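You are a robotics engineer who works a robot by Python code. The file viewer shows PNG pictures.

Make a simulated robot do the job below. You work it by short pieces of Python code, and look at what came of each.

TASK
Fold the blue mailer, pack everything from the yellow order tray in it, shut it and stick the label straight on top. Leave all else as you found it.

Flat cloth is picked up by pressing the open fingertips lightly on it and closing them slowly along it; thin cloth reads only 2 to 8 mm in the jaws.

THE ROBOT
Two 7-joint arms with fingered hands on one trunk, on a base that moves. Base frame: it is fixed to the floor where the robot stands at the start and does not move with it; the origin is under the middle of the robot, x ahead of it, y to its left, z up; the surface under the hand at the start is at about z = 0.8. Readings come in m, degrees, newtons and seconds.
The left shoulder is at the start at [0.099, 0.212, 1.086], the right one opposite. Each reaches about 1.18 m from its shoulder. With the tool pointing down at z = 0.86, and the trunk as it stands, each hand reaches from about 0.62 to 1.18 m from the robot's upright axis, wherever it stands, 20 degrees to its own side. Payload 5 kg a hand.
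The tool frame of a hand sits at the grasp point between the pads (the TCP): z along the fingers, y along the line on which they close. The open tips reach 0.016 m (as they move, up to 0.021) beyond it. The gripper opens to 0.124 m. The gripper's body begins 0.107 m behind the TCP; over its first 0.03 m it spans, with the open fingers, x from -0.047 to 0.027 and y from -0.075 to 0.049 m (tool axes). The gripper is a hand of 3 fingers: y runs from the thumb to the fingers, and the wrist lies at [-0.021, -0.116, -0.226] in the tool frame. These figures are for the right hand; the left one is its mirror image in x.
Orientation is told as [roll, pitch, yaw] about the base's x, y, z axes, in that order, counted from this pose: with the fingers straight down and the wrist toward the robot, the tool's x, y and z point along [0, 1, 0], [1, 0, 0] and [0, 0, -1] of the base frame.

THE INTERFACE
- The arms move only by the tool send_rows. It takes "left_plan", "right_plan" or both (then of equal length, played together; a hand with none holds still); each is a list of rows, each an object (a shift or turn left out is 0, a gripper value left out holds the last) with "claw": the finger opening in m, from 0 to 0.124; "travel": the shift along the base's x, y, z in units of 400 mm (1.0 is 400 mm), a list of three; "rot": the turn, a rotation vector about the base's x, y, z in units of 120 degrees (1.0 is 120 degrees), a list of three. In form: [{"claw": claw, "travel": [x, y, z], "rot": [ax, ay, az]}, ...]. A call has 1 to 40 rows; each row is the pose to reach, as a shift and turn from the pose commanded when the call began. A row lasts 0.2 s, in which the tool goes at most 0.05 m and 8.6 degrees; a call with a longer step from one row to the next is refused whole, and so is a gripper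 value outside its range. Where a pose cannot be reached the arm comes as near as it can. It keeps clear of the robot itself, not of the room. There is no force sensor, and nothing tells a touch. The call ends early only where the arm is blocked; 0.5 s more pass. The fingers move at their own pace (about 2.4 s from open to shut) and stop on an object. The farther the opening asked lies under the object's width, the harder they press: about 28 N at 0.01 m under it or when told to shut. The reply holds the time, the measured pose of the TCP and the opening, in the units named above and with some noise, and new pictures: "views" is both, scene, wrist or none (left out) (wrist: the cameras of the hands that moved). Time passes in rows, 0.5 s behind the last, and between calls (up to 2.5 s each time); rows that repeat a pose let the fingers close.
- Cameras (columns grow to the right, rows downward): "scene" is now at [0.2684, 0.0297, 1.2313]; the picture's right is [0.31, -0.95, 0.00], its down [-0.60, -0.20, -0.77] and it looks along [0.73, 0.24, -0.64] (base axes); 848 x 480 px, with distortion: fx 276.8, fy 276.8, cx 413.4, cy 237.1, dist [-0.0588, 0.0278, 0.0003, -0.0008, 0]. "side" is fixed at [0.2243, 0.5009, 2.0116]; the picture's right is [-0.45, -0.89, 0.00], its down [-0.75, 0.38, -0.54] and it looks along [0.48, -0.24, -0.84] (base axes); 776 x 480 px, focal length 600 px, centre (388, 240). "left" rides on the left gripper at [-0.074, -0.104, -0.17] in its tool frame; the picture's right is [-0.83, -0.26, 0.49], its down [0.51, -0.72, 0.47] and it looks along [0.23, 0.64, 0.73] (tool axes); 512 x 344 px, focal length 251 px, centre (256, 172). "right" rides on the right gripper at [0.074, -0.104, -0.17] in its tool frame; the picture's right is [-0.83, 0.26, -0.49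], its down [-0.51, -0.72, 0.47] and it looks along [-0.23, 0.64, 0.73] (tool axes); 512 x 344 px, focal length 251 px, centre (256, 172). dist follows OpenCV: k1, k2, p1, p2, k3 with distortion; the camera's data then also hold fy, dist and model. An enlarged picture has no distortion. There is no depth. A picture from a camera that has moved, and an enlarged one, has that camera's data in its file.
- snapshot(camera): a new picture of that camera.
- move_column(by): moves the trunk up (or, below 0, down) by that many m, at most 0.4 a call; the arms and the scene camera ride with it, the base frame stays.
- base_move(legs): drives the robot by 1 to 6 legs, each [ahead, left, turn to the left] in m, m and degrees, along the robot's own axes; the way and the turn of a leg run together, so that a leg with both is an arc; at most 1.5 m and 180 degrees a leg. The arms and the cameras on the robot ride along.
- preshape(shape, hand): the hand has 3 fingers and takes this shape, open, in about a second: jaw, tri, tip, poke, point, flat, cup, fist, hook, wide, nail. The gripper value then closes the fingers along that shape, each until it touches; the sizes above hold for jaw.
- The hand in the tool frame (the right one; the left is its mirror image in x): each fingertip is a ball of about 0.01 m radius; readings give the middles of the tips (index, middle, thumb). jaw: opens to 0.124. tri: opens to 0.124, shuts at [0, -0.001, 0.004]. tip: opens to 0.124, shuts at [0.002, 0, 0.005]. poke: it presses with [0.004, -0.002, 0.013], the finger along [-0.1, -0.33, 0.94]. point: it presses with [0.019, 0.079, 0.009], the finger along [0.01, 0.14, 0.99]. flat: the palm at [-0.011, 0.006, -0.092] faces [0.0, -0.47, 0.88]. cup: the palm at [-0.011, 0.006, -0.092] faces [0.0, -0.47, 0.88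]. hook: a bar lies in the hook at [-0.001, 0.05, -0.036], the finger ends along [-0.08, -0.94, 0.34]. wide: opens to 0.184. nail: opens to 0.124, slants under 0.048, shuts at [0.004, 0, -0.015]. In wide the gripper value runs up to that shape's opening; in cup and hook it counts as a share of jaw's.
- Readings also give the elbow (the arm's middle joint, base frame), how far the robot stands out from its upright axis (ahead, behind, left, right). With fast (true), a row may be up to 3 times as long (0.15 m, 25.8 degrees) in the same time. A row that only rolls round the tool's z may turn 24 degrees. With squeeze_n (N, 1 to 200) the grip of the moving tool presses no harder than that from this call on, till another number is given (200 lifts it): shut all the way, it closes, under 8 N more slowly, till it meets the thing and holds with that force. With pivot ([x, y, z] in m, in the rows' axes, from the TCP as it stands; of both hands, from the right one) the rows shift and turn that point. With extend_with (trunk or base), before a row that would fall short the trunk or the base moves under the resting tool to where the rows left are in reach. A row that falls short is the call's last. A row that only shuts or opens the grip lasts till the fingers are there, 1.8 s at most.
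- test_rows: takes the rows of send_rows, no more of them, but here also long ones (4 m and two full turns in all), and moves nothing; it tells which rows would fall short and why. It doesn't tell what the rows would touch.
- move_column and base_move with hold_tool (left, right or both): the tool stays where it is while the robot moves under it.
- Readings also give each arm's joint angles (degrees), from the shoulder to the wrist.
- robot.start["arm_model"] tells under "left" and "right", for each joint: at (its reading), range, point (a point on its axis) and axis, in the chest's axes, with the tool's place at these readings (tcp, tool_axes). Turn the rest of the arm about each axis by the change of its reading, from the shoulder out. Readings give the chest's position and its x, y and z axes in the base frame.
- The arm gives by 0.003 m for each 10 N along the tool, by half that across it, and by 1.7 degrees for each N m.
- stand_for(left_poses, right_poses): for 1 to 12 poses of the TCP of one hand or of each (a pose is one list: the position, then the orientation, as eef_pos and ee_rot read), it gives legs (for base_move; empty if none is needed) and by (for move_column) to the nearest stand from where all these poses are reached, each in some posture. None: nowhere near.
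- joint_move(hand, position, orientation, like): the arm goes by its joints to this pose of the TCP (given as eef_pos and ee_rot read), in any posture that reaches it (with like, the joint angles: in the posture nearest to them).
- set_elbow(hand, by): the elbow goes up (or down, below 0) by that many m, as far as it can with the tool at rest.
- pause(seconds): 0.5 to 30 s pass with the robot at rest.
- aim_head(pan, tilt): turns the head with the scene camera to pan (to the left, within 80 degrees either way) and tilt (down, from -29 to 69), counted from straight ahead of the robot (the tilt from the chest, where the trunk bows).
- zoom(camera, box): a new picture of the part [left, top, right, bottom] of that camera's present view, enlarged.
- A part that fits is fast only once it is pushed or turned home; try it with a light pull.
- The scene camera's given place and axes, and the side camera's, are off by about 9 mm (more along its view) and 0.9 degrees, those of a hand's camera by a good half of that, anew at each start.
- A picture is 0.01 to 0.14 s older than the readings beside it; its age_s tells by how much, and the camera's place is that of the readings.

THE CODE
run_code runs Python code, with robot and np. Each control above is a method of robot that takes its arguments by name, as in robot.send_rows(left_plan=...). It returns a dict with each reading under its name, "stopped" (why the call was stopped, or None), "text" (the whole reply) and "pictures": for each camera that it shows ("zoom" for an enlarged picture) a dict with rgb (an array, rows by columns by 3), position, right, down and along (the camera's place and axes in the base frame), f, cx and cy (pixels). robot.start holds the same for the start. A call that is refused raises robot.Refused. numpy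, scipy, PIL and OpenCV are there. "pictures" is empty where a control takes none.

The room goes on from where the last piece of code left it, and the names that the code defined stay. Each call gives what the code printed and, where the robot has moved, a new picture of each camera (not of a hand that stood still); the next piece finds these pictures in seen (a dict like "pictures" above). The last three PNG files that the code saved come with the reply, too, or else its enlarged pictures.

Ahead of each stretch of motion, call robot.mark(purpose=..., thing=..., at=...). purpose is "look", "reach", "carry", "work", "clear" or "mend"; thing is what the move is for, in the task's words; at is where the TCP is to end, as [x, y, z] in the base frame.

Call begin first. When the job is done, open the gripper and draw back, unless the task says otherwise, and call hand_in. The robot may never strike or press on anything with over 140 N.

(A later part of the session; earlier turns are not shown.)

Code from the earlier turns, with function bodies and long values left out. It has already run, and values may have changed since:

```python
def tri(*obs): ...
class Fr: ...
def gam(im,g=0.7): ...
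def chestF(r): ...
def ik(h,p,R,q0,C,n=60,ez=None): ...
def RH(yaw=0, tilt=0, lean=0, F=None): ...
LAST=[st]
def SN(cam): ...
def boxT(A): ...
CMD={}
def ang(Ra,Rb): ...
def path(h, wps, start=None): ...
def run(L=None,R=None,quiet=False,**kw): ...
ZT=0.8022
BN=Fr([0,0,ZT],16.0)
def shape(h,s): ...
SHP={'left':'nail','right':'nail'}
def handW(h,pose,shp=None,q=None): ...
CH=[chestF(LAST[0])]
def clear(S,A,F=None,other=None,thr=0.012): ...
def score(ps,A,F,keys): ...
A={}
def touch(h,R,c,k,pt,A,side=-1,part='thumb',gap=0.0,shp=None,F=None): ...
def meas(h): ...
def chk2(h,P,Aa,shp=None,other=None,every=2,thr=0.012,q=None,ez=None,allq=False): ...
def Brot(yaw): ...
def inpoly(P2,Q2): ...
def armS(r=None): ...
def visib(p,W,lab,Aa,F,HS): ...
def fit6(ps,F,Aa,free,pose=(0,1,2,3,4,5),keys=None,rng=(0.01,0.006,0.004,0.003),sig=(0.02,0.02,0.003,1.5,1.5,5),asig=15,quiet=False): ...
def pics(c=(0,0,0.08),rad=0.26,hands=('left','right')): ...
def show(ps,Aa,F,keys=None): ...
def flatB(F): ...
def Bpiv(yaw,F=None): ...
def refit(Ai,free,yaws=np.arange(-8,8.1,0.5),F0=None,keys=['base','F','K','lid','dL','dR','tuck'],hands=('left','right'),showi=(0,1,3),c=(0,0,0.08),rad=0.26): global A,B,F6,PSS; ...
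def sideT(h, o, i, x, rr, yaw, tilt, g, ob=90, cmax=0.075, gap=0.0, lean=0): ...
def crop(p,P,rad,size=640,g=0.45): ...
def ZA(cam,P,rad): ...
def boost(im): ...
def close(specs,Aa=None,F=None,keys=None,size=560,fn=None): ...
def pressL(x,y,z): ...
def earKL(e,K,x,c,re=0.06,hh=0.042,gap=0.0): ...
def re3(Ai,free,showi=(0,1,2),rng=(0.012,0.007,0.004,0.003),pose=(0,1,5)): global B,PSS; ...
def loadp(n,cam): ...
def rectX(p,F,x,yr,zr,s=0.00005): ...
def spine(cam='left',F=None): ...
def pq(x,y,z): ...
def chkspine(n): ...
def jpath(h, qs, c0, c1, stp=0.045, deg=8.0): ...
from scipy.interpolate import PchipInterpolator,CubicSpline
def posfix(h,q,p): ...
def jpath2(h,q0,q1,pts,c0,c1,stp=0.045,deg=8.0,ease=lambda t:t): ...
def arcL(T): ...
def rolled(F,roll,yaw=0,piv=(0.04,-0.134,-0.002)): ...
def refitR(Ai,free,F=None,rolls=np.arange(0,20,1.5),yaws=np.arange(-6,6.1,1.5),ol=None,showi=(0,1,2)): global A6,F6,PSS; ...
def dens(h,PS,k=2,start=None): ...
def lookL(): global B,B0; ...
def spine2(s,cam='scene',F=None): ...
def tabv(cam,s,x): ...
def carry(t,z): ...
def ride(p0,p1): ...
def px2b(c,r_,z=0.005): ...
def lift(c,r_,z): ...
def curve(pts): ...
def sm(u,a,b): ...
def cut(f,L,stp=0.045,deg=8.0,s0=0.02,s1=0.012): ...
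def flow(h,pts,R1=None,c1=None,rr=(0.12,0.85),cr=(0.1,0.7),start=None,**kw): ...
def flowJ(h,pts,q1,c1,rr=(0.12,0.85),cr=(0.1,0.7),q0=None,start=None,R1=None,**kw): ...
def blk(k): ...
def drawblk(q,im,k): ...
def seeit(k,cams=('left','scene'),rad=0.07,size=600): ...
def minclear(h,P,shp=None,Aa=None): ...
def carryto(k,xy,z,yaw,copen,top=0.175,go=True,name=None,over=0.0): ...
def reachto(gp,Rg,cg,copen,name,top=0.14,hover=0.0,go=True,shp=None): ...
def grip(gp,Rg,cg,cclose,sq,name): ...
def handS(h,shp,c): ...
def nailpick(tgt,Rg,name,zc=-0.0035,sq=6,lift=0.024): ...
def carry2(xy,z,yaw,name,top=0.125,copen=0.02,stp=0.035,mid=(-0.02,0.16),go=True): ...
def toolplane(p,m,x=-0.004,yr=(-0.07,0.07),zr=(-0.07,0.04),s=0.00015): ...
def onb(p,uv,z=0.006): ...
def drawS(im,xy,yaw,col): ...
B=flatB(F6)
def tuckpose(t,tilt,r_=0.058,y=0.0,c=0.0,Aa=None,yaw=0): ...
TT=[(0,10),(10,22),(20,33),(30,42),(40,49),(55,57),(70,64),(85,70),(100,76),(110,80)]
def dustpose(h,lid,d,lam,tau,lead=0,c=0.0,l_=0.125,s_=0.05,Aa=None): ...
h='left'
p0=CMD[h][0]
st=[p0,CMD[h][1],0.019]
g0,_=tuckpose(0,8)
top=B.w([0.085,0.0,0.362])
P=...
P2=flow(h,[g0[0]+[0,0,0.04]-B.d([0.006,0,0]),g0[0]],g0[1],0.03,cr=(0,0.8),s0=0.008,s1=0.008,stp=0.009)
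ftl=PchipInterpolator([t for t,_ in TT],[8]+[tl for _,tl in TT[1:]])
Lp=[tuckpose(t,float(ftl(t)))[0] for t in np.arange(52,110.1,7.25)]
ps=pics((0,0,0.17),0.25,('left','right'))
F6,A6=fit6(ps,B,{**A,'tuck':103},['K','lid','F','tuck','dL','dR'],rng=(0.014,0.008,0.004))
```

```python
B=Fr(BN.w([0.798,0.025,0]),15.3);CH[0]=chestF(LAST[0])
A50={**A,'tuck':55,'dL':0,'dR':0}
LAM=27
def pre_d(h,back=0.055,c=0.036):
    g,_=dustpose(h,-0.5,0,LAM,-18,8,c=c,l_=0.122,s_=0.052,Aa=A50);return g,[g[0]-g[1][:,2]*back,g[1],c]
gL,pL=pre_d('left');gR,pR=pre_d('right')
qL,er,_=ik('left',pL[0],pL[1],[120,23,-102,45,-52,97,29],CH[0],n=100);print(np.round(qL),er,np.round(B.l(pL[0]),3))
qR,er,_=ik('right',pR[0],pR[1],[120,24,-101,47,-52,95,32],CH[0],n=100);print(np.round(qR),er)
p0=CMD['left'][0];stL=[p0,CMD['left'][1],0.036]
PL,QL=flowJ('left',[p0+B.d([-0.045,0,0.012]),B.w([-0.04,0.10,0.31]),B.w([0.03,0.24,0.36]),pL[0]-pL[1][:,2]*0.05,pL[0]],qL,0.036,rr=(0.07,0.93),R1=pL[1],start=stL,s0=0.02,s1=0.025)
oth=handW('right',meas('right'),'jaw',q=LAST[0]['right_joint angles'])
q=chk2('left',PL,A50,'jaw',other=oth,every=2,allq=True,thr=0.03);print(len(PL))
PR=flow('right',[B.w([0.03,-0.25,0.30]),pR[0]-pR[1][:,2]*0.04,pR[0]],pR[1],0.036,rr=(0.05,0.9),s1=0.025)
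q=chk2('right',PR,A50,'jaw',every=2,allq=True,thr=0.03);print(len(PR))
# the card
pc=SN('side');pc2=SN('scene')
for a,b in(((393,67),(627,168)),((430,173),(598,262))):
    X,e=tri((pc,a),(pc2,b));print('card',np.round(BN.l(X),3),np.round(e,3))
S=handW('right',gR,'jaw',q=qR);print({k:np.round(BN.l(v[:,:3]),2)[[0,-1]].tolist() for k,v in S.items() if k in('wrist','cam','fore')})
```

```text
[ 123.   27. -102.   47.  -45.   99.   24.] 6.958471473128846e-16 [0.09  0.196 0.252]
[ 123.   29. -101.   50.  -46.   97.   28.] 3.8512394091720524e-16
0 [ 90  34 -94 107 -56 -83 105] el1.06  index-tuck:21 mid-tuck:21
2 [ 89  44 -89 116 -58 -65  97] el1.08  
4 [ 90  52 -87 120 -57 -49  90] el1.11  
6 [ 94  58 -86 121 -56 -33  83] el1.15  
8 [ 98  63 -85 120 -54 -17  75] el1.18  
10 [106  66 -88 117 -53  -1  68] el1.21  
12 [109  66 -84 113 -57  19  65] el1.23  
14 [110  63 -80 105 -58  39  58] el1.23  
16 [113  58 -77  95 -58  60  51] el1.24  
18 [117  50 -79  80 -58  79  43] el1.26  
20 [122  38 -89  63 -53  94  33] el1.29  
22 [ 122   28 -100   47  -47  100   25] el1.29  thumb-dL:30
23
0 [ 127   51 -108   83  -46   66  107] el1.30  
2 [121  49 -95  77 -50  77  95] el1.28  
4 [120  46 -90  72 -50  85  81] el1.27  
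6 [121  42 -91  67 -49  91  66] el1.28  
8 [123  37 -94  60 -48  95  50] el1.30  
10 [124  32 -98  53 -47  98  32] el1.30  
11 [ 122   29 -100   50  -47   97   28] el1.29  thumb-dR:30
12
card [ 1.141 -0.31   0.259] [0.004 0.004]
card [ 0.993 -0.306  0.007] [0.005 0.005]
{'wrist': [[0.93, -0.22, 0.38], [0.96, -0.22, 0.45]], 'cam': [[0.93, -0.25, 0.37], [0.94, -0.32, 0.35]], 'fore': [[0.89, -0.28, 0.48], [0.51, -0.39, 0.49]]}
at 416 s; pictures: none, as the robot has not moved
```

```python
robot.mark(purpose='clear',thing='tuck flap of the mailer',at=[float(v) for v in PL[1][0]]);run(L=[stL],quiet=True)
robot.mark(purpose='reach',thing='dust flaps of the mailer (both hands)',at=[float(v) for v in gL[0]])
r=run(L=PL,R=[list(CMD['right'])]*(len(PL)-len(PR))+PR)
ps=pics((0,0,0.17),0.27,('left','right'))
best=max((score(ps[:2],{**A,'tuck':t},B,['tuck']),t) for t in np.arange(30,90,3));print(best)
F6,A6=fit6(ps,B,{**A,'tuck':best[1]},['K','lid','F','tuck','dL','dR'],rng=(0.012,0.008,0.004));show(ps,A6,F6)
F5,A5=fit6(ps,flatB(F6),A6,['K','lid','F','tuck','dL','dR'],pose=(0,1,5),rng=(0.008,0.004))
```

```text
t 424.9
  left box [ 90.9 194.7 253.3] err [ 0.4 -1.7  1.4] 0.1deg w 0.0374 q [ 124.   27. -104.   46.  -44.   98.   24.] el [0.38 0.55 1.3 ]
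     tips [[64.7, 192.9, 240.5], [68.3, 171.0, 250.4], [118.9, 201.9, 255.4]] tool [[-8.5, 27.6, 4.8], [15.8, 28.4, 5.4], [-0.6, -28.8, 3.1]]
  right box [  87.3 -193.3  253.4] err [-3.2  3.1  1.5] 0.2deg w 0.0361 q [ 125.   29. -107.   51.  -42.   95.   27.] el [ 0.6  -0.24  1.31]
     tips [[61.4, -190.9, 240.6], [65.0, -168.5, 250.2], [115.4, -199.6, 254.5]] tool [[7.9, 27.4, 5.0], [-16.7, 28.4, 6.1], [0.3, -28.5, 4.4]]
(np.float64(92.74390879387394), np.int64(54))
n [1130, 1152, 494, 534] bench [0.799  0.0248 0.0021] yaw 15.4 pitch -0.1 roll 0.3 K=84.0(0.3) lid=-0.5(0.4) F=86.7(0.2) tuck=56.5(0.3) dL=1.8(0.5) dR=1.6(0.5)
v101.png
n [1130, 1163, 486, 560] bench [0.7993 0.0245 0.    ] yaw 15.3 pitch 0.0 roll 0.0 K=84.1(0.3) lid=-1.0(0.4) F=87.0(0.2) tuck=56.1(0.3) dL=3.0(0.5) dR=1.7(0.4)
at 425 s; pictures: scene, right, left, side
```

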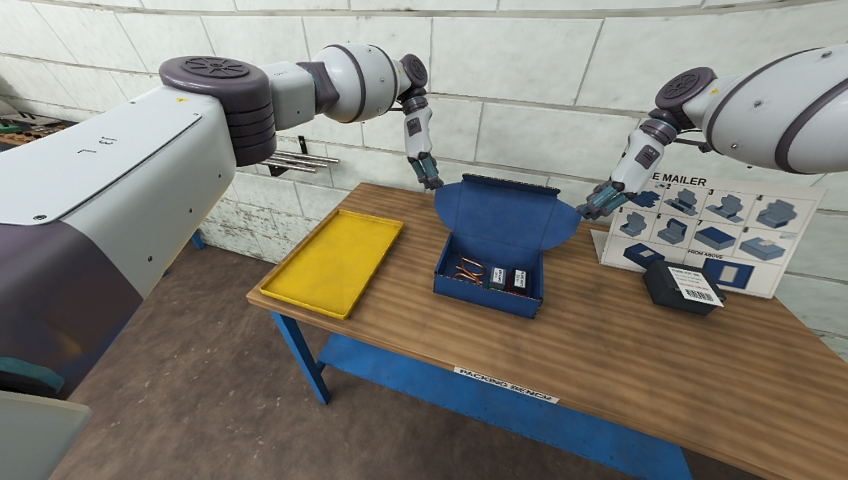

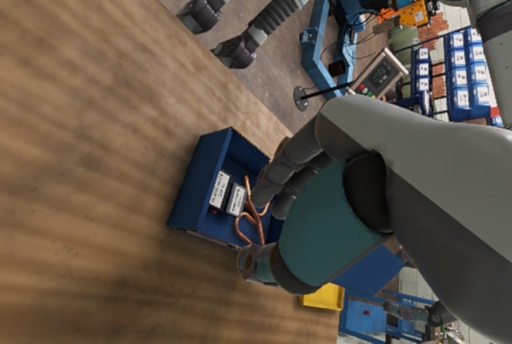

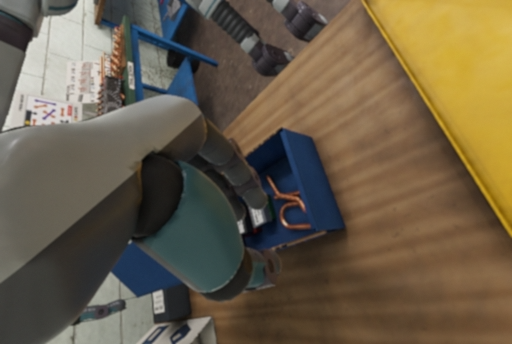

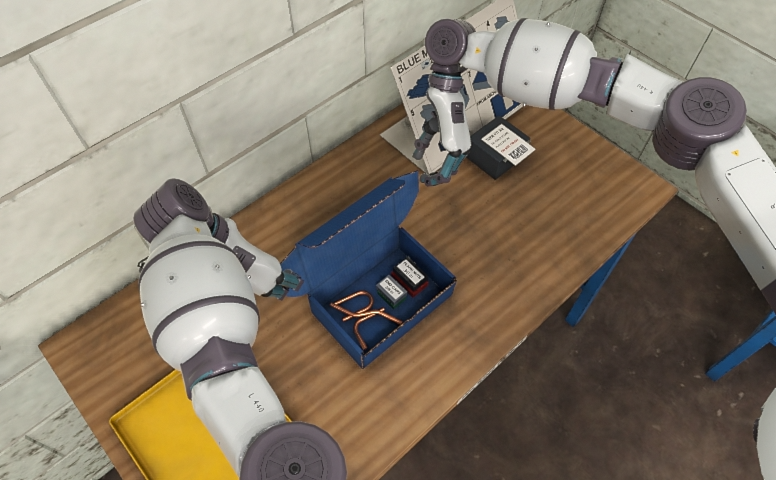

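```python
B=flatB(F5);A.update(A5);A.update(dL=1.5,dR=1.5);CH[0]=chestF(LAST[0])
OFF={'left':np.array([0,0.0012,-0.001]),'right':np.array([0.0025,-0.0025,-0.001])}
def dp(h,K,lid,d,tau,lead,c=0.0,lam=None):
    p,a=dustpose(h,lid,d,lam or LAM,tau,lead,c=c,l_=0.122,s_=0.052,Aa={**A,'K':K});p[0]=p[0]+B.d(OFF[h]);return p,a
K0,L0=A['K'],A['lid']
D1=np.array([(1.5,-18,8),(12,-16,10),(24,-12,10),(36,-7,8),(50,0,5),(65,9,3),(80,18,1),(97,27,0)])
fD=PchipInterpolator(D1[:,0],D1)
for h in('left','right'):
    SQ=[dp(h,K0,L0,*fD(d)) for d in D1[:,0]]+[dp(h,K_,l_,97,27,0) for K_,l_ in((89,0),(90,15),(90,30),(90,42),(90,50),(90,55))]
    print(h,[np.round(B.l(p[0])*1000).astype(int).tolist() for p,a in SQ])
    q=chk2(h,[p for p,a in SQ],[a for p,a in SQ],'jaw',every=1,allq=True,thr=0.02) if h=='left' else None
```

```text
left [[107, 176, 202], [97, 175, 204], [87, 171, 205], [77, 166, 206], [68, 157, 207], [61, 146, 208], [57, 133, 208], [56, 118, 208], [36, 118, 204], [2, 118, 185], [-23, 118, 160], [-37, 118, 135], [-44, 118, 118], [-47, 118, 106]]
0 [ 119   23 -103   40  -45   98   22] el1.27  mid-dL:-5 thumb-dL:-3 index-dL:-2 thumb2-dL:-2 mid2-dL:9 index2-dL:12
1 [ 119   28 -101   49  -46   90   37] el1.27  mid-dL:-6 thumb-dL:-3 index-dL:-2 thumb2-dL:-2 mid2-dL:8 index2-dL:12
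2 [118  31 -98  55 -46  85  49] el1.26  mid-dL:-6 index-dL:-2 thumb-dL:-1 thumb2-dL:-0 mid2-dL:7 index2-dL:11
3 [117  33 -95  58 -46  82  59] el1.26  mid-dL:-5 index-dL:-2 thumb-dL:1 thumb2-dL:2 mid2-dL:6 index2-dL:9
4 [115  36 -92  62 -44  78  67] el1.24  mid-dL:-4 index-dL:-2 thumb-dL:1 mid2-dL:5 thumb2-dL:5 index2-dL:7 mid2-tuck:20
5 [112  39 -89  66 -42  71  76] el1.22  mid-dL:-4 index-dL:-3 thumb-dL:1 mid2-dL:2 index2-dL:3 thumb2-dL:9 mid2-tuck:12
6 [108  43 -86  72 -40  61  83] el1.20  mid-dL:-4 index-dL:-3 index2-dL:-1 mid2-dL:-1 thumb-dL:1 mid2-tuck:6 thumb2-dL:13
7 [105  47 -84  82 -41  44  91] el1.19  index-dL:-5 index2-dL:-5 mid-dL:-5 mid2-dL:-3 thumb-dL:0 mid2-tuck:2 thumb2-dL:15
8 [102  50 -82  88 -43  39  87] el1.18  index-dL:-5 index2-dL:-5 mid-dL:-5 mid2-dL:-3 thumb-dL:0 mid2-tuck:2 thumb2-dL:15
9 [ 93  56 -76  99 -45  27  72] el1.14  index-dL:-5 index2-dL:-5 mid-dL:-5 mid2-dL:-3 thumb-dL:0 mid2-tuck:2 thumb2-dL:15
10 [ 77  58 -65 105 -42  21  50] el1.09  index-dL:-5 index2-dL:-5 mid-dL:-5 mid2-dL:-3 thumb-dL:0 mid2-tuck:3 thumb2-dL:15
11 [ 62  55 -52 106 -39  21  30] el1.02  index-dL:-5 index2-dL:-5 mid-dL:-5 mid2-dL:-3 thumb-dL:0 mid2-tuck:3 thumb2-dL:15
12 [ 52  51 -43 105 -38  24  16] el0.98  index-dL:-5 index2-dL:-5 mid-dL:-5 mid2-dL:-3 thumb-dL:0 mid2-tuck:3 thumb2-dL:16 TRAY-cam:10
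13 [ 47  48 -38 104 -37  26   8] el0.95  index-dL:-5 index2-dL:-5 mid-dL:-5 mid2-dL:-3 thumb-dL:0 mid2-tuck:3 cam-bench:9 TRAY-cam:4
right [[109, -178, 202], [99, -176, 204], [89, -173, 205], [80, -167, 206], [71, -159, 207], [64, -147, 208], [60, -135, 208], [59, -119, 208], [39, -119, 204], [5, -119, 185], [-20, -119, 160], [-35, -119, 135], [-41, -119, 118], [-44, -119, 106]]
at 425 s; pictures: none, as the robot has not moved
```

```python
LAM=28
D1=np.array([(1.5,-17,7),(12,-15,9),(24,-12,9),(36,-7,7),(50,0,5),(65,8,3),(80,15,1),(97,22,0)]);fD=PchipInterpolator(D1[:,0],D1)
PP={};P2={}
for h in('left','right'):
    g,_=dp(h,K0,L0,*D1[0],c=0.034)
    PP[h]=path(h,[(g[0]-g[1][:,2]*0.028-g[1][:,1]*0.004,g[1],0.036,0.02),(g[0],g[1],0.034,0.012)])
    P2[h]=[[g[0],g[1],0.0]]+[dp(h,K0,L0,*fD(d))[0] for d in np.linspace(1.5,97,19)[1:]]
    print(h,minclear(h,PP[h],'jaw'),max(ang(a[1],b[1]) for a,b in zip(P2[h][:-1],P2[h][1:])))
robot.mark(purpose='reach',thing='dust flaps of the mailer (both hands)',at=[float(v) for v in PP['left'][-1][0]])
r=run(L=PP['left'],R=PP['right'])
close([('left',(0.107,0.172,0.2),0.06),('right',(0.107,-0.172,0.2),0.06),('side',(0.107,-0.172,0.2),0.06)],A,B,keys=['dL','dR'],size=560)
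```

```text
left (np.float64(0.010137199344264346), 'thumb-dL', 4) 6.297307079504669
right (np.float64(0.008616328800427439), 'mid-dR', 4) 6.297307079504665
t 426.6
  left box [108.2 176.2 201.5] err [ 1.6 -0.3 -0.9] 0.2deg w 0.0353 q [ 119.   21. -104.   36.  -44.  100.   20.] el [0.41 0.51 1.27]
     tips [[82.1, 174.3, 189.9], [86.5, 152.9, 200.3], [135.0, 182.6, 202.6]] tool [[-8.4, 27.0, 4.4], [15.8, 27.2, 5.0], [-0.2, -27.4, 3.1]]
  right box [ 105.9 -176.8  201.7] err [-3.2  1.  -0.7] 0.1deg w 0.0345 q [ 120.   24. -106.   42.  -41.   96.   23.] el [ 0.61 -0.19  1.27]
     tips [[81.5, -174.8, 190.1], [84.2, -153.1, 200.4], [133.5, -182.8, 201.9]] tool [[8.0, 25.4, 4.9], [-16.1, 27.3, 5.1], [0.0, -27.9, 4.4]]
v102.png
at 427 s; pictures: scene, right, left, side, v102.png
```

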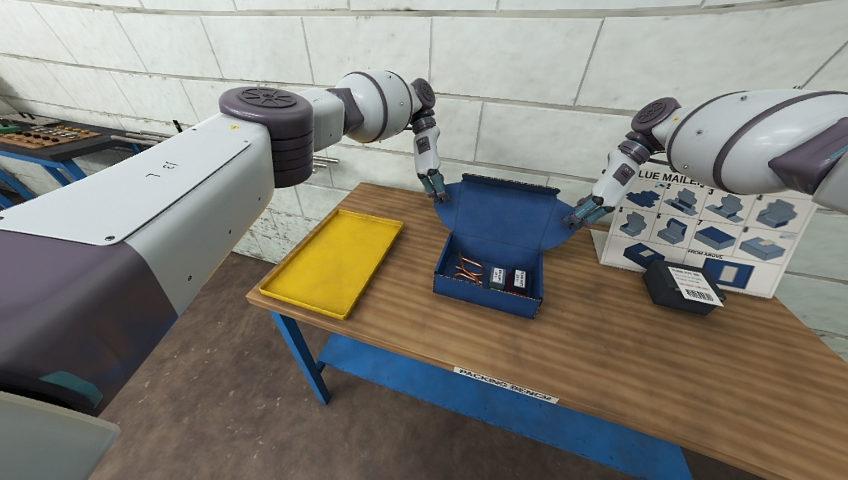

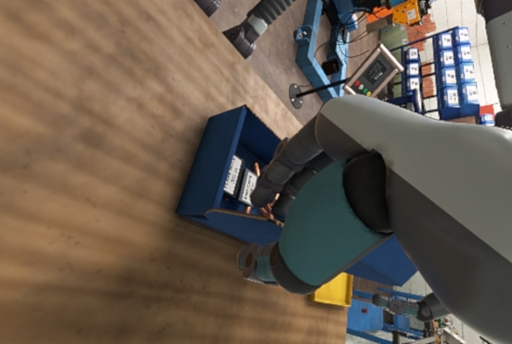

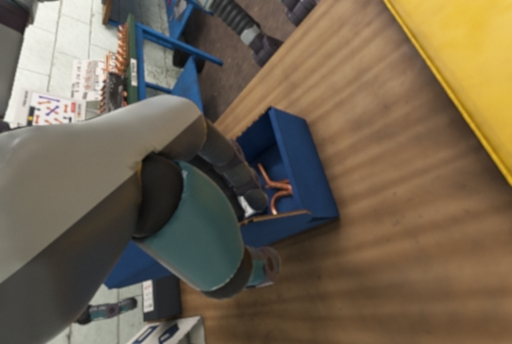

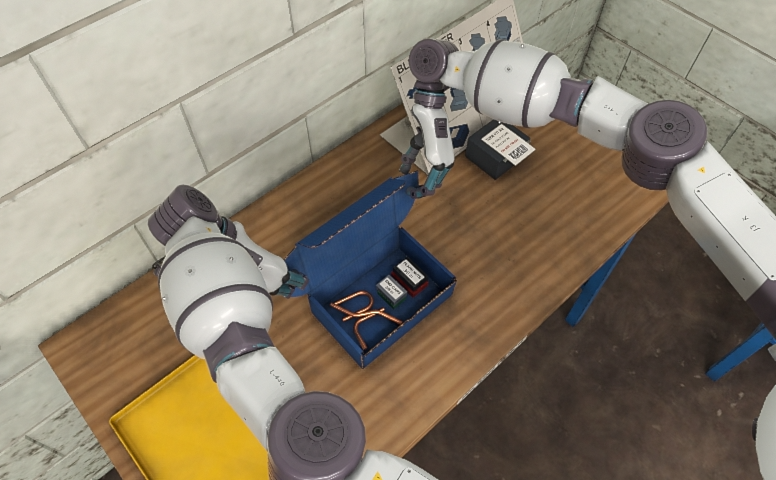

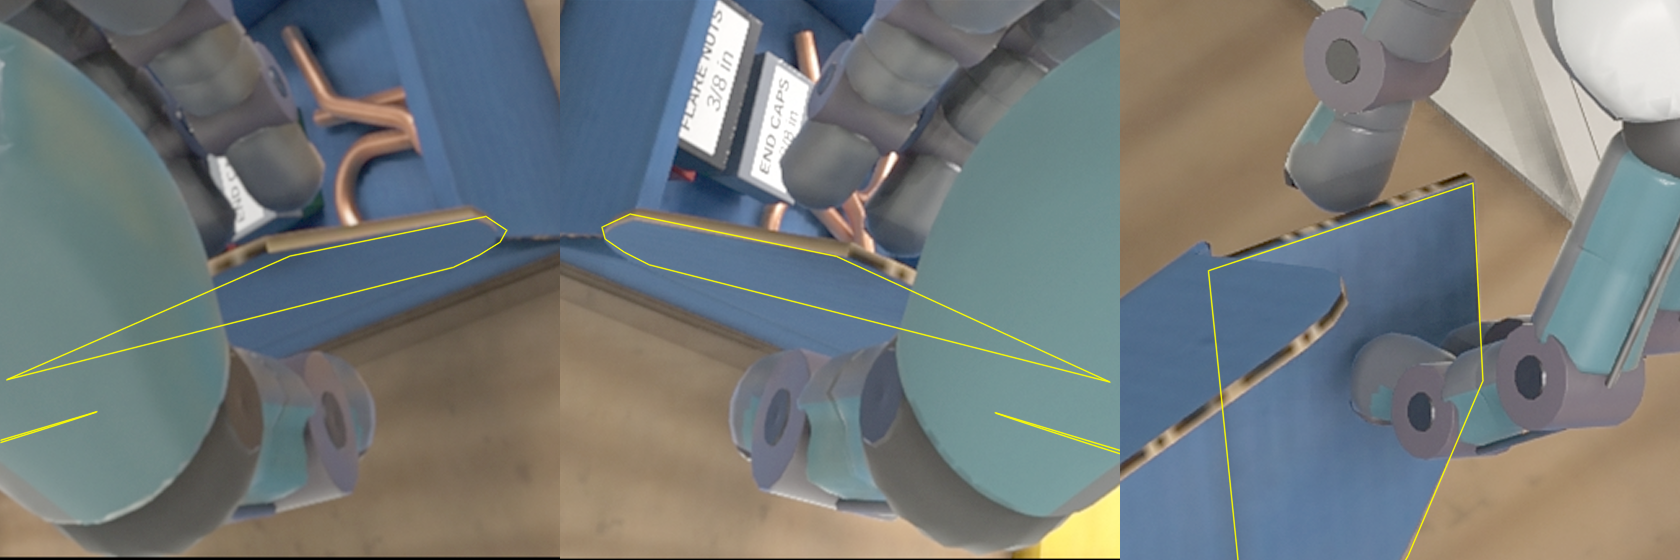

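```python
robot.mark(purpose='work',thing='dust flaps of the mailer: fold them in (both hands)',at=[float(v) for v in P2['left'][-1][0]])
r=run(L=P2['left'],R=P2['right'],squeeze_n=14)
ps=pics((0,0,0.15),0.25,('left','right'))
F6,A6=fit6(ps,B,{**A,'dL':95,'dR':95},['K','lid','F','tuck','dL','dR'],rng=(0.014,0.008,0.004));show(ps,A6,F6)
```

```text
t 432.5
  left box [ 57.8 117.3 206.4] err [ 1.6 -0.6 -1.9] 0.5deg w 0.0017 q [ 121.   46. -106.   84.  -30.   36.   87.] el [0.26 0.65 1.27]
     tips [[51.3, 107.5, 203.3], [74.3, 107.7, 211.0], [59.5, 125.2, 200.6]] tool [[-8.2, 8.3, 3.3], [15.9, 10.3, 5.2], [0.4, -9.4, 3.2]]
  right box [  57.7 -118.1  207. ] err [-1.   1.  -1.3] 0.2deg w 0.0028 q [ 124.   46. -110.   87.  -27.   32.   87.] el [ 0.56 -0.38  1.28]
     tips [[50.9, -110.8, 201.6], [73.8, -110.3, 210.5], [57.7, -128.5, 199.8]] tool [[9.1, 5.3, 4.4], [-15.3, 8.2, 5.5], [1.5, -12.2, 3.0]]
n [917, 1005, 849, 874] bench [0.8042 0.0243 0.0014] yaw 15.7 pitch -0.5 roll -0.1 K=78.9(0.3) lid=6.4(0.4) F=89.4(0.2) tuck=55.0(0.4) dL=94.3(0.3) dR=92.2(0.3)
v103.png
at 432 s; pictures: scene, right, left, side
```

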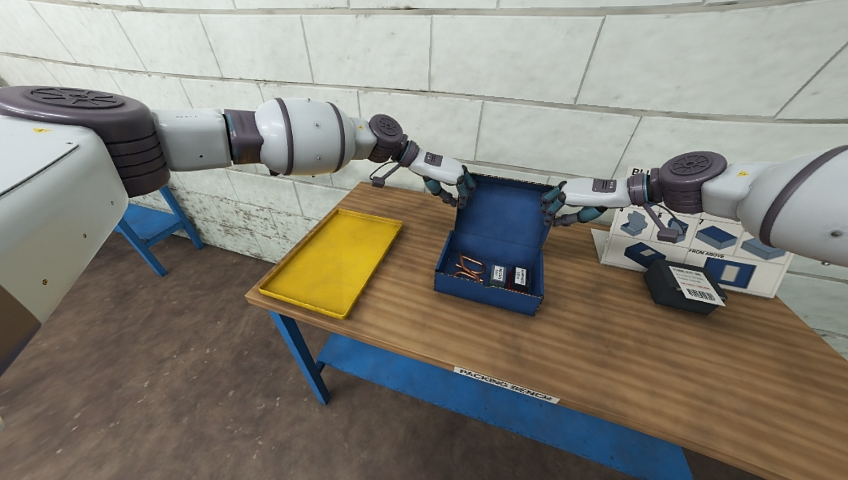

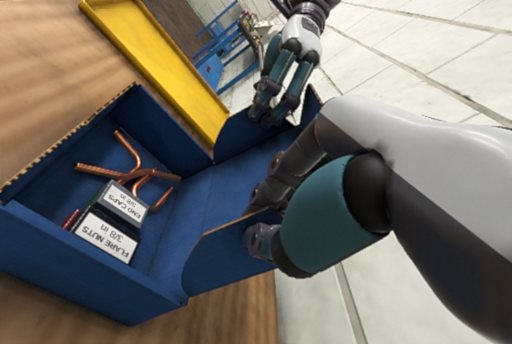

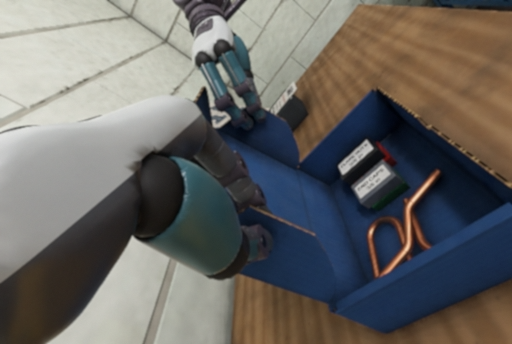

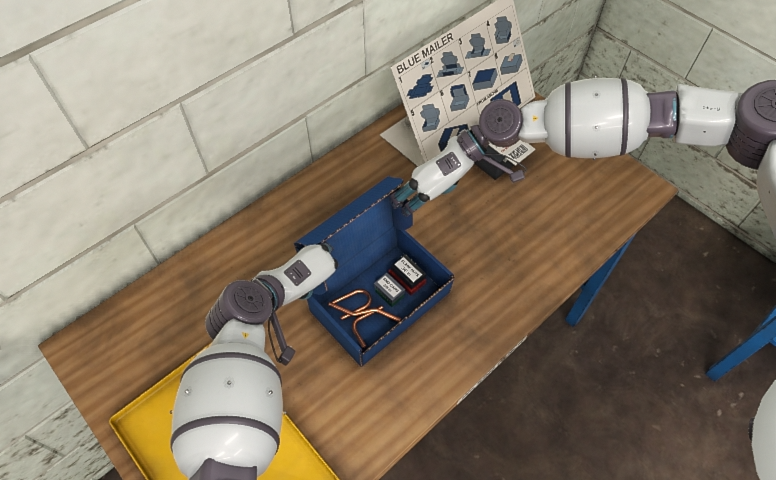

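View /workdir/runs/start0/v103.png

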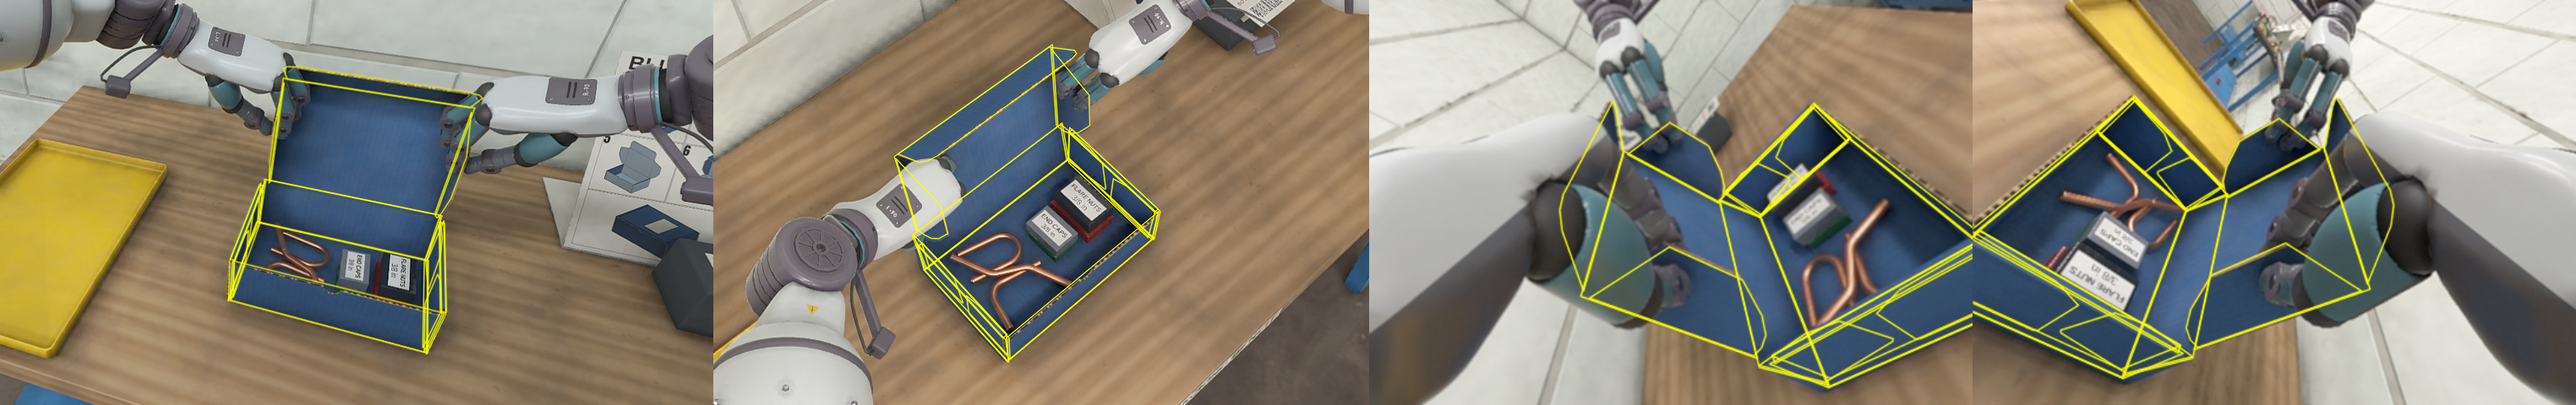

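```python
F7,A7=fit6(ps,F6,{**A6,'K':85,'lid':0},['K','lid','F','tuck','dL','dR'],rng=(0.008,0.005,0.003))
F8,A8=fit6(ps,F6,A6,['F'],keys=['base','F','oL','oR','sL','sR'],rng=(0.008,0.005,0.003))
close([('left',(0.085,0.128,0.07),0.05),('right',(0.085,-0.128,0.07),0.05),('left',(0.085,-0.125,0.08),0.04),('right',(0.085,0.125,0.08),0.04)],A7,F7,keys=['K','oL','oR','dL','dR'],size=520,fn=lambda x:boost(gam(x,0.6)))
```

```text
n [901, 1006, 836, 837] bench [0.8052 0.0243 0.0013] yaw 15.7 pitch -0.9 roll -0.1 K=79.4(0.3) lid=5.6(0.4) F=89.2(0.2) tuck=55.3(0.3) dL=94.3(0.3) dR=92.4(0.3)
n [468, 529, 409, 424] bench [0.8063 0.0244 0.    ] yaw 15.7 pitch -0.5 roll -0.1 F=88.2(0.2)
v104.png
at 432 s; pictures: none, as the robot has not moved
```

View /workdir/runs/start0/v104.png

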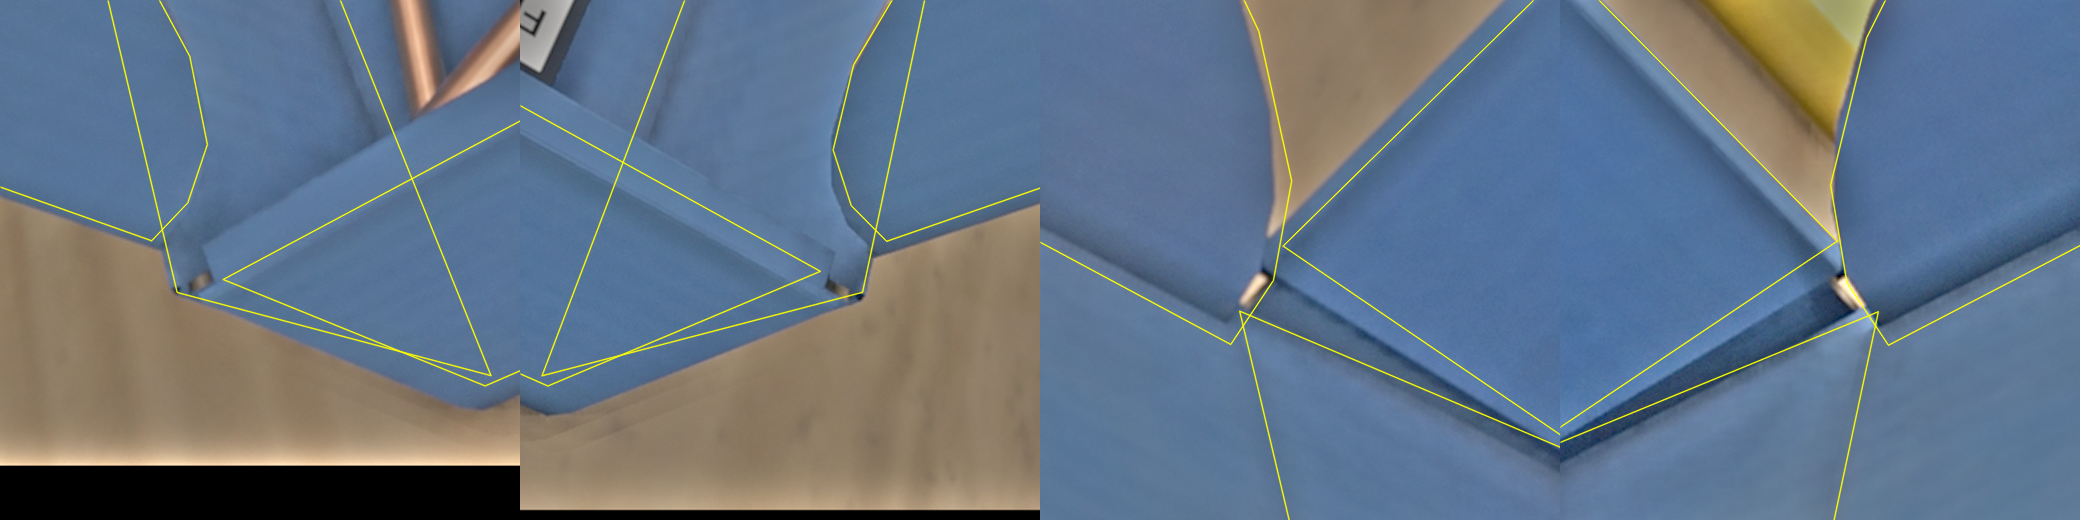

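```python
G=Fr(BN.w([0.8105,0.0243,0]),15.7)
F6,A6=fit6(ps,G,{**A6,'K':84,'lid':1,'F':86.7},['K','lid','F','tuck','dL','dR'],pose=(0,1,5),rng=(0.004,0.003,0.003))
B=flatB(F6);A.update(A6);CH[0]=chestF(LAST[0])
def lidT(K,lid):
    T=boxT({**A,'K':K,'lid':lid})['lid'];M=np.eye(4);M[:3,:3]=B.R@T[:3,:3];M[:3,3]=B.w(T[:3,3]);return M
T0=lidT(A['K'],A['lid']);tot0=A['K']+A['lid'];base={h:list(CMD[h]) for h in CMD}
def swing(h,tot):
    u=min(1,(tot-tot0)/12);K=A['K']+(89.5-A['K'])*u;M=lidT(K,tot-K)@np.linalg.inv(T0);p,R,c=base[h]
    sh=B.d([0,-0.0012 if h=='left' else 0.003,0])*min(1,(tot-tot0)/6)
    return [M[:3,:3]@p+M[:3,3]+sh,M[:3,:3]@R,c],{**A,'K':K,'lid':tot-K,'dL':96,'dR':96}
tots=np.linspace(tot0,138,13)[1:]
SW={h:[swing(h,t) for t in tots] for h in('left','right')}
for h in SW:
    print(h,np.round(B.l(SW[h][-1][0][0])*1000));chk2(h,[p for p,a in SW[h]],[a for p,a in SW[h]],'jaw',every=4,allq=True,thr=0.02)
```

```text
n [924, 1021, 846, 885] bench [0.8076 0.0243 0.    ] yaw 15.8 pitch 0.0 roll 0.0 K=81.8(0.3) lid=3.7(0.4) F=86.9(0.2) tuck=54.3(0.3) dL=94.3(0.3) dR=92.2(0.3)
left [-46. 116. 119.]
0 [ 117   50 -101   90  -36   33   87] el1.25  mid-dL:-2 index-dL:-2 thumb-dL:-1 index2-dL:0 mid2-dL:1 mid2-tuck:5 thumb2-dL:12
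4 [103  57 -89 103 -50  20  80] el1.18  mid-dL:-2 index-dL:-2 thumb-dL:-1 index2-dL:0 mid2-dL:1 mid2-tuck:4 thumb2-dL:12
8 [ 81  60 -71 109 -51  11  56] el1.10  mid-dL:-2 index-dL:-2 thumb-dL:-1 index2-dL:0 mid2-dL:1 mid2-tuck:4 thumb2-dL:12
11 [ 57  54 -48 109 -48  14  32] el1.00  mid-dL:-2 index-dL:-2 thumb-dL:-1 index2-dL:0 mid2-dL:1 mid2-tuck:4 thumb2-dL:12
right [ -46. -117.  120.]
0 [ 120   50 -105   91  -34   29   88] el1.26  mid-dR:-3 index-dR:-3 index2-dR:-1 thumb-dR:-0 mid2-dR:0 mid2-tuck:4 thumb2-dR:13
4 [106  57 -93 105 -52  16  83] el1.19  mid-dR:-2 index-dR:-2 thumb-dR:-1 index2-dR:0 mid2-dR:1 mid2-tuck:4 thumb2-dR:12
8 [ 82  59 -74 110 -55   8  62] el1.10  mid-dR:-2 index-dR:-2 thumb-dR:-1 index2-dR:0 mid2-dR:1 mid2-tuck:4 thumb2-dR:12
11 [ 55  53 -47 110 -54  12  37] el0.99  mid-dR:-2 index-dR:-2 thumb-dR:-1 index2-dR:0 mid2-dR:1 mid2-tuck:4 thumb2-dR:12
at 432 s; pictures: none, as the robot has not moved
```

```python
k=8
robot.mark(purpose='work',thing='lid of the mailer: swing it down with the dust flaps inside',at=[float(v) for v in SW['left'][-1][0][0]])
r=run(L=[p for p,a in SW['left'][:k]],R=[p for p,a in SW['right'][:k]])
ps=pics((0,0,0.12),0.23,('left','right'))
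F6,A6=fit6(ps,B,SW['left'][k-1][1],['K','lid','F','tuck','dL','dR'],rng=(0.014,0.008,0.004));show(ps[:2]+ps[3:],A6,F6)
```

```text
t 434.6
  left box [-26.2 115.9 158.8] err [ 1.4 -0.3  1.2] 0.4deg w 0.0 q [ 94.  60. -85. 108. -38.  10.  52.] el [0.14 0.69 1.15]
     tips [[-28.6, 105.5, 151.1], [-15.4, 107.7, 171.7], [-21.1, 125.6, 154.2]] tool [[-8.8, 8.3, 5.2], [15.8, 8.8, 5.0], [0.0, -11.4, 3.3]]
  right box [ -29.9 -116.2  157.5] err [-2.4  0.4 -0.2] 0.1deg w 0.0028 q [ 96.  60. -88. 110. -38.   6.  54.] el [ 0.48 -0.47  1.15]
     tips [[-32.3, -107.8, 148.7], [-18.8, -109.5, 170.3], [-25.8, -126.5, 151.5]] tool [[9.6, 6.0, 5.0], [-15.9, 7.5, 4.7], [1.5, -12.2, 3.0]]
n [803, 709, 839, 887] bench [0.7976 0.0233 0.0036] yaw 15.4 pitch -0.2 roll -0.3 K=84.8(0.2) lid=36.2(0.3) F=86.9(0.2) tuck=55.3(0.4) dL=98.3(0.8) dR=94.1(0.8)
v105.png
at 435 s; pictures: scene, right, left, side
```

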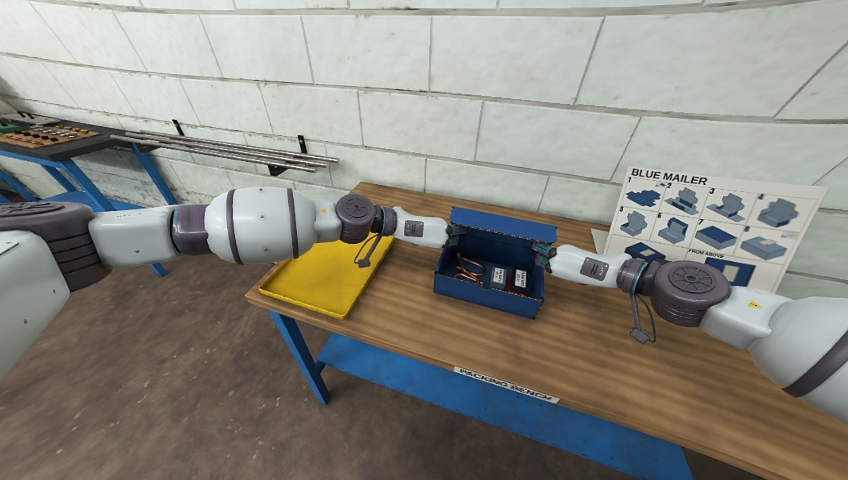

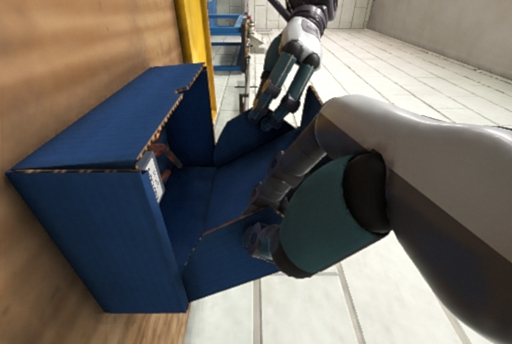

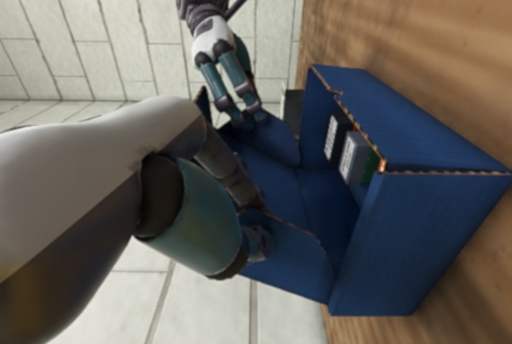

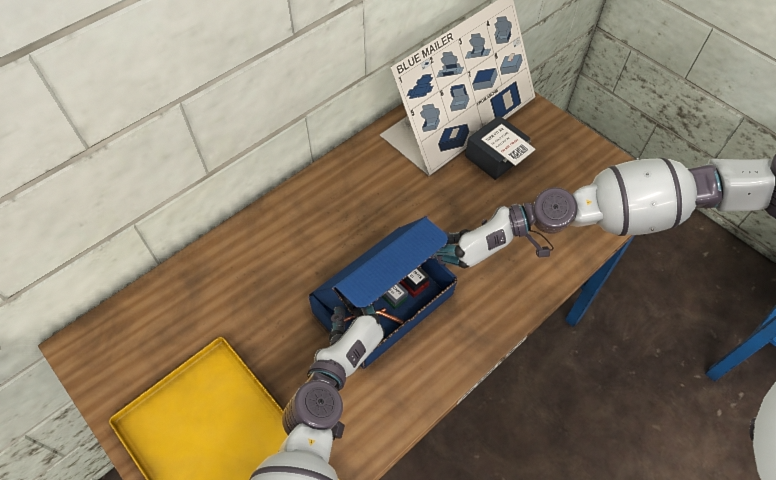

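```python
B=flatB(F6);A.update(A6)
r=run(L=[p for p,a in SW['left'][k:]],R=[p for p,a in SW['right'][k:]])
ps=pics((0,0,0.10),0.22,('left','right'))
F6,A6=fit6(ps,B,{**A,'lid':53},['K','lid','F','tuck','dL','dR'],rng=(0.014,0.008,0.004));show(ps[:2]+ps[3:],A6,F6)
```

```text
t 435.9
  left box [-35.6 116.6 120.1] err [ 1.2 -0.3  0.7] 0.1deg w 0.0 q [ 60.  55. -54. 109. -38.  12.  23.] el [0.08 0.65 1.02]
     tips [[-35.5, 106.3, 112.0], [-29.0, 108.4, 135.6], [-29.2, 126.7, 118.8]] tool [[-8.8, 8.3, 5.2], [15.8, 8.8, 5.0], [1.5, -11.5, 3.0]]
  right box [ -36.8 -114.5  119.2] err [-1.9  1.3 -0.4] 0.0deg w 0.0028 q [ 59.  55. -52. 110. -43.  10.  27.] el [ 0.4  -0.47  1.01]
     tips [[-37.0, -106.6, 110.1], [-30.2, -107.8, 134.8], [-31.0, -124.9, 114.7]] tool [[9.7, 5.7, 4.4], [-15.9, 7.5, 4.7], [1.5, -12.2, 3.0]]
n [371, 622, 591, 506] bench [0.798  0.0231 0.003 ] yaw 15.2 pitch -0.7 roll -0.3 K=84.0(0.3) lid=55.0(0.3) F=88.2(0.3) tuck=53.5(0.5) dL=97.1(0.8) dR=94.1(1.2)
v106.png
at 436 s; pictures: scene, right, left, side
```

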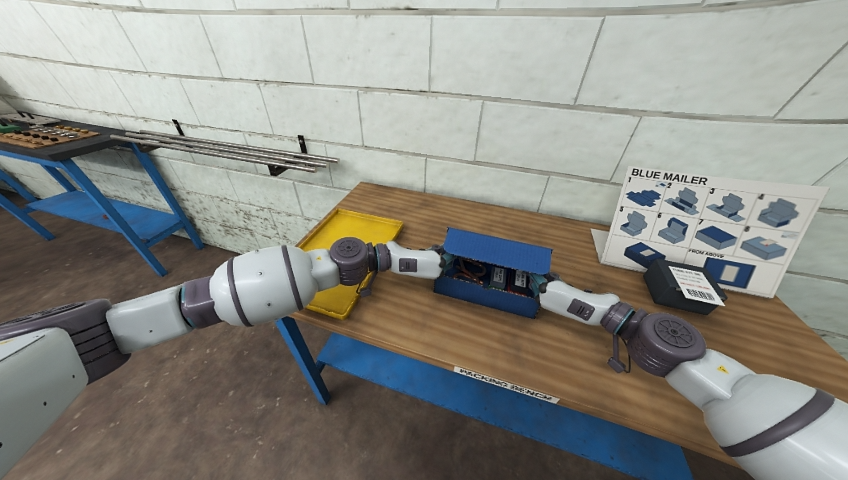

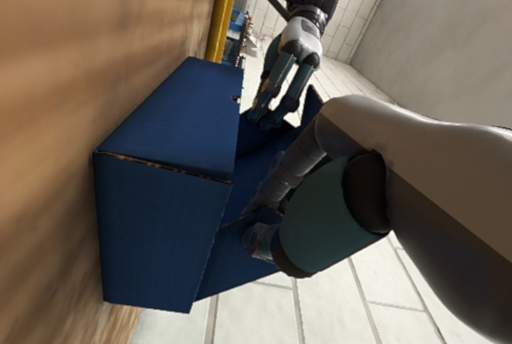

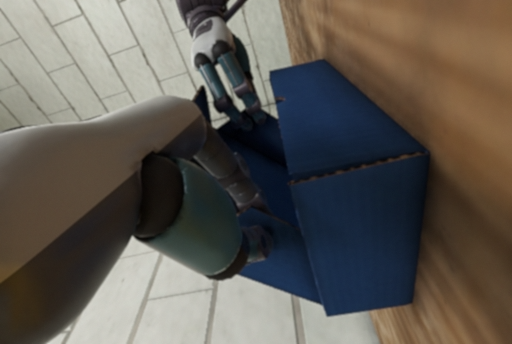

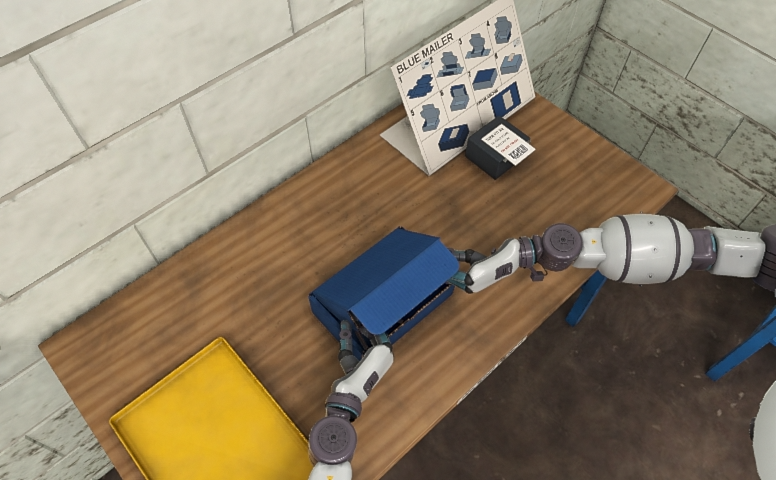

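```python
F5,A5=fit6(ps,flatB(F6),{**A6,'F':87},['K','lid','F','tuck'],pose=(0,1,5),rng=(0.006,0.004,0.003))
B=flatB(F5);A.update(A5);A.update(dL=90,dR=90);CH[0]=chestF(LAST[0])
def thumbT(phi,t,tilt,r_=0.05,gap=0.0,c=0.08,y=0.0,h='left'):
    Aa={**A,'lid':180-phi-A['K'],'tuck':t}
    return touch(h,RH(0,tilt,0,B),c,'tuck',(0.3358+r_,y),Aa,side=-1,part='thumb',gap=gap,shp='jaw'),Aa
ph0=180-A['K']-A['lid'];t0=A['tuck'];print(ph0,t0)
TK=[(ph0,t0,-12,0.053),(40.5,62,-8,0.053),(39,72,-2,0.052),(36.5,82,5,0.051),(33.5,92,12,0.05),(30,101,17,0.049),(25,102,19,0.048),(20.5,101,20,0.048)]
SQ=[thumbT(*k_) for k_ in TK]
qT,er,_=ik('left',SQ[0][0][0],SQ[0][0][1],[100,30,-90,100,40,-70,70],CH[0],n=100);print(np.round(qT),er)
for p,a in SQ: print(np.round(B.l(p[0])*1000),np.round(B.l(handW('left',p,'jaw')['thumb'][0,:3])*1000))
q=chk2('left',[p for p,a in SQ],[a for p,a in SQ],'jaw',every=1,q=qT,allq=True,thr=0.02)
hov,_=thumbT(ph0,t0,-12,0.053,gap=0.005)
p0,R0l,_=CMD['left'];stL=[p0,R0l,0.024]
PL,QL=flowJ('left',[p0-R0l[:,2]*0.075,B.w([-0.17,0.17,0.21]),B.w([-0.09,0.03,0.28]),hov[0]+[0,0,0.04],hov[0]],qT,0.08,rr=(0.13,0.88),cr=(0.2,0.7),R1=hov[1],start=stL,s0=0.015,s1=0.012)
oth=handW('right',meas('right'),'jaw',q=LAST[0]['right_joint angles'])
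q=chk2('left',PL,A,'jaw',other=oth,every=1,allq=True,thr=0.02)
```

```text
n [370, 610, 477, 476] bench [0.7995 0.0235 0.    ] yaw 15.4 pitch 0.0 roll 0.0 K=85.4(0.3) lid=53.6(0.4) F=86.9(0.2) tuck=52.8(0.5)
40.92924681846065 52.75728174135987
[115.  31. -91. 101.  65. -80.  71.] 6.102723606771991e-16
[-40.  -0. 183.] [-90.  -0. 190.]
[-39.  -0. 177.] [-90.  -0. 180.]
[-39.   0. 169.] [-89.   0. 166.]
[-38.   0. 159.] [-87.  -0. 151.]
[-36.   0. 150.] [-84.   0. 135.]
[-34.   0. 139.] [-80.   0. 121.]
[-36.   0. 126.] [-82.   0. 106.]
[-39.   0. 113.] [-85.   0.  93.]
0 [115  31 -91 101  65 -80  71] el1.24  thumb-tuck:1 index-lid:2 mid-lid:2 thumb2-tuck:19
1 [115  32 -92 103  60 -79  74] el1.24  thumb-tuck:1 mid-lid:2 index-lid:2 thumb2-tuck:18
2 [113  33 -92 107  52 -78  78] el1.23  thumb-tuck:1 index-lid:4 mid-lid:4 thumb2-tuck:16
3 [111  34 -93 110  42 -78  82] el1.21  thumb-tuck:1 index-lid:7 mid-lid:7 thumb2-tuck:15
4 [108  34 -93 113  32 -78  86] el1.19  thumb-tuck:1 index-lid:11 mid-lid:11 thumb2-tuck:13
5 [105  35 -93 115  23 -79  88] el1.17  thumb-tuck:1 thumb2-tuck:10 mid-lid:13 index-lid:13 thumb2-lid:16
6 [102  35 -92 115  19 -79  88] el1.15  thumb-tuck:1 thumb2-tuck:8 mid-lid:10 index-lid:10 thumb-F:12 thumb2-lid:13 thumb-lid:19
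7 [ 99  35 -91 115  16 -80  88] el1.13  thumb-F:-1 thumb-tuck:1 mid-lid:5 index-lid:5 thumb2-tuck:7 thumb2-lid:12 thumb-lid:18
0 [ 58  58 -52 112 -38  11  22] el1.02  mid2-tuck:1 mid-dL:9 index-dL:10 thumb-dL:11 mid-tuck:20
1 [ 54  62 -49 117 -36  10  23] el1.04  mid-tuck:1 mid2-tuck:1
2 [ 56  66 -52 122 -33   4  29] el1.07  mid-tuck:4 mid2-tuck:16 index-tuck:19
3 [ 59  70 -55 126 -29  -2  35] el1.10  mid-tuck:16
4 [ 64  73 -60 129 -23  -7  38] el1.12  
5 [ 69  74 -64 132 -16 -13  41] el1.14  
6 [ 73  74 -67 134  -8 -18  42] el1.15  
7 [ 77  73 -68 135   0 -23  43] el1.15  
8 [ 80  71 -69 136   8 -29  44] el1.15  
9 [ 83  68 -69 136  16 -35  46] el1.15  
10 [ 87  65 -69 135  23 -41  47] el1.15  
11 [ 90  61 -68 133  31 -48  49] el1.15  
12 [ 93  57 -68 131  38 -56  51] el1.15  
13 [ 96  53 -68 128  44 -64  54] el1.15  
14 [100  48 -69 124  49 -71  56] el1.16  
15 [104  43 -71 119  53 -77  60] el1.18  
16 [108  39 -75 114  58 -82  63] el1.20  
17 [112  35 -80 108  62 -85  67] el1.23  
18 [115  32 -85 102  67 -86  70] el1.24  
19 [115  31 -88 101  66 -83  70] el1.24  index-lid:17 mid-lid:17
20 [115  31 -90 101  65 -81  71] el1.24  index-lid:5 mid-lid:5 thumb-tuck:6
at 436 s; pictures: none, as the robot has not moved
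```

```python
PL,QL=flowJ('left',[p0+B.d([-0.065,0.05,0.002]),B.w([-0.16,0.18,0.19]),B.w([-0.10,0.03,0.275]),hov[0]+[0,0,0.04],hov[0]],qT,0.08,rr=(0.14,0.88),cr=(0.2,0.7),R1=hov[1],start=stL,s0=0.015,s1=0.012)
q=chk2('left',PL,A,'jaw',other=oth,every=1,thr=0.02)
print(min((handW('left',p,'jaw')['cam'][:,2]-handW('left',p,'jaw')['cam'][:,3]).min()-ZT for p in PL))
# right hand: out, then behind the back wall as a stop
p0r,R0r,_=CMD['right'];stR=[p0r,R0r,0.024]
Rb=RH(90,0,-8,B);pb_=B.w([0.103,-0.005,0.05])
print(clear(handW('right',[pb_,Rb,0.03],'jaw'),A,thr=0.03),np.round(Rb[:,2]@B.R,2))
Rb=RH(90,0,8,B);print(clear(handW('right',[pb_,Rb,0.03],'jaw'),A,thr=0.03),np.round(Rb[:,2]@B.R,2))
```

```text
0 [ 57  57 -50 111 -37  13  22] el1.02  mid-dL:1 index-dL:3 mid2-tuck:6 index2-dL:16 mid2-dL:17 thumb-dL:18 TRAY-cam:23
1 [ 51  61 -45 115 -35  13  20] el1.03  mid2-tuck:17 mid-tuck:19 TRAY-cam:23
19 [115  31 -88 101  66 -83  70] el1.24  index-lid:17 mid-lid:17
20 [115  31 -90 101  65 -81  71] el1.24  index-lid:5 mid-lid:5 thumb-tuck:6
0.04740333076758918
index2-lid:-12 index2-K:-11 index-K:-9 thumb2-lid:-7 thumb2-K:-6 thumb-K:-4 thumb-lid:-1 [ 0.14  0.   -0.99]
index-K:-6 index2-K:-5 index2-lid:-5 thumb2-lid:1 thumb2-K:1 thumb-K:2 index-lid:3 [-0.14 -0.   -0.99]
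at 436 s; pictures: none, as the robot has not moved
```

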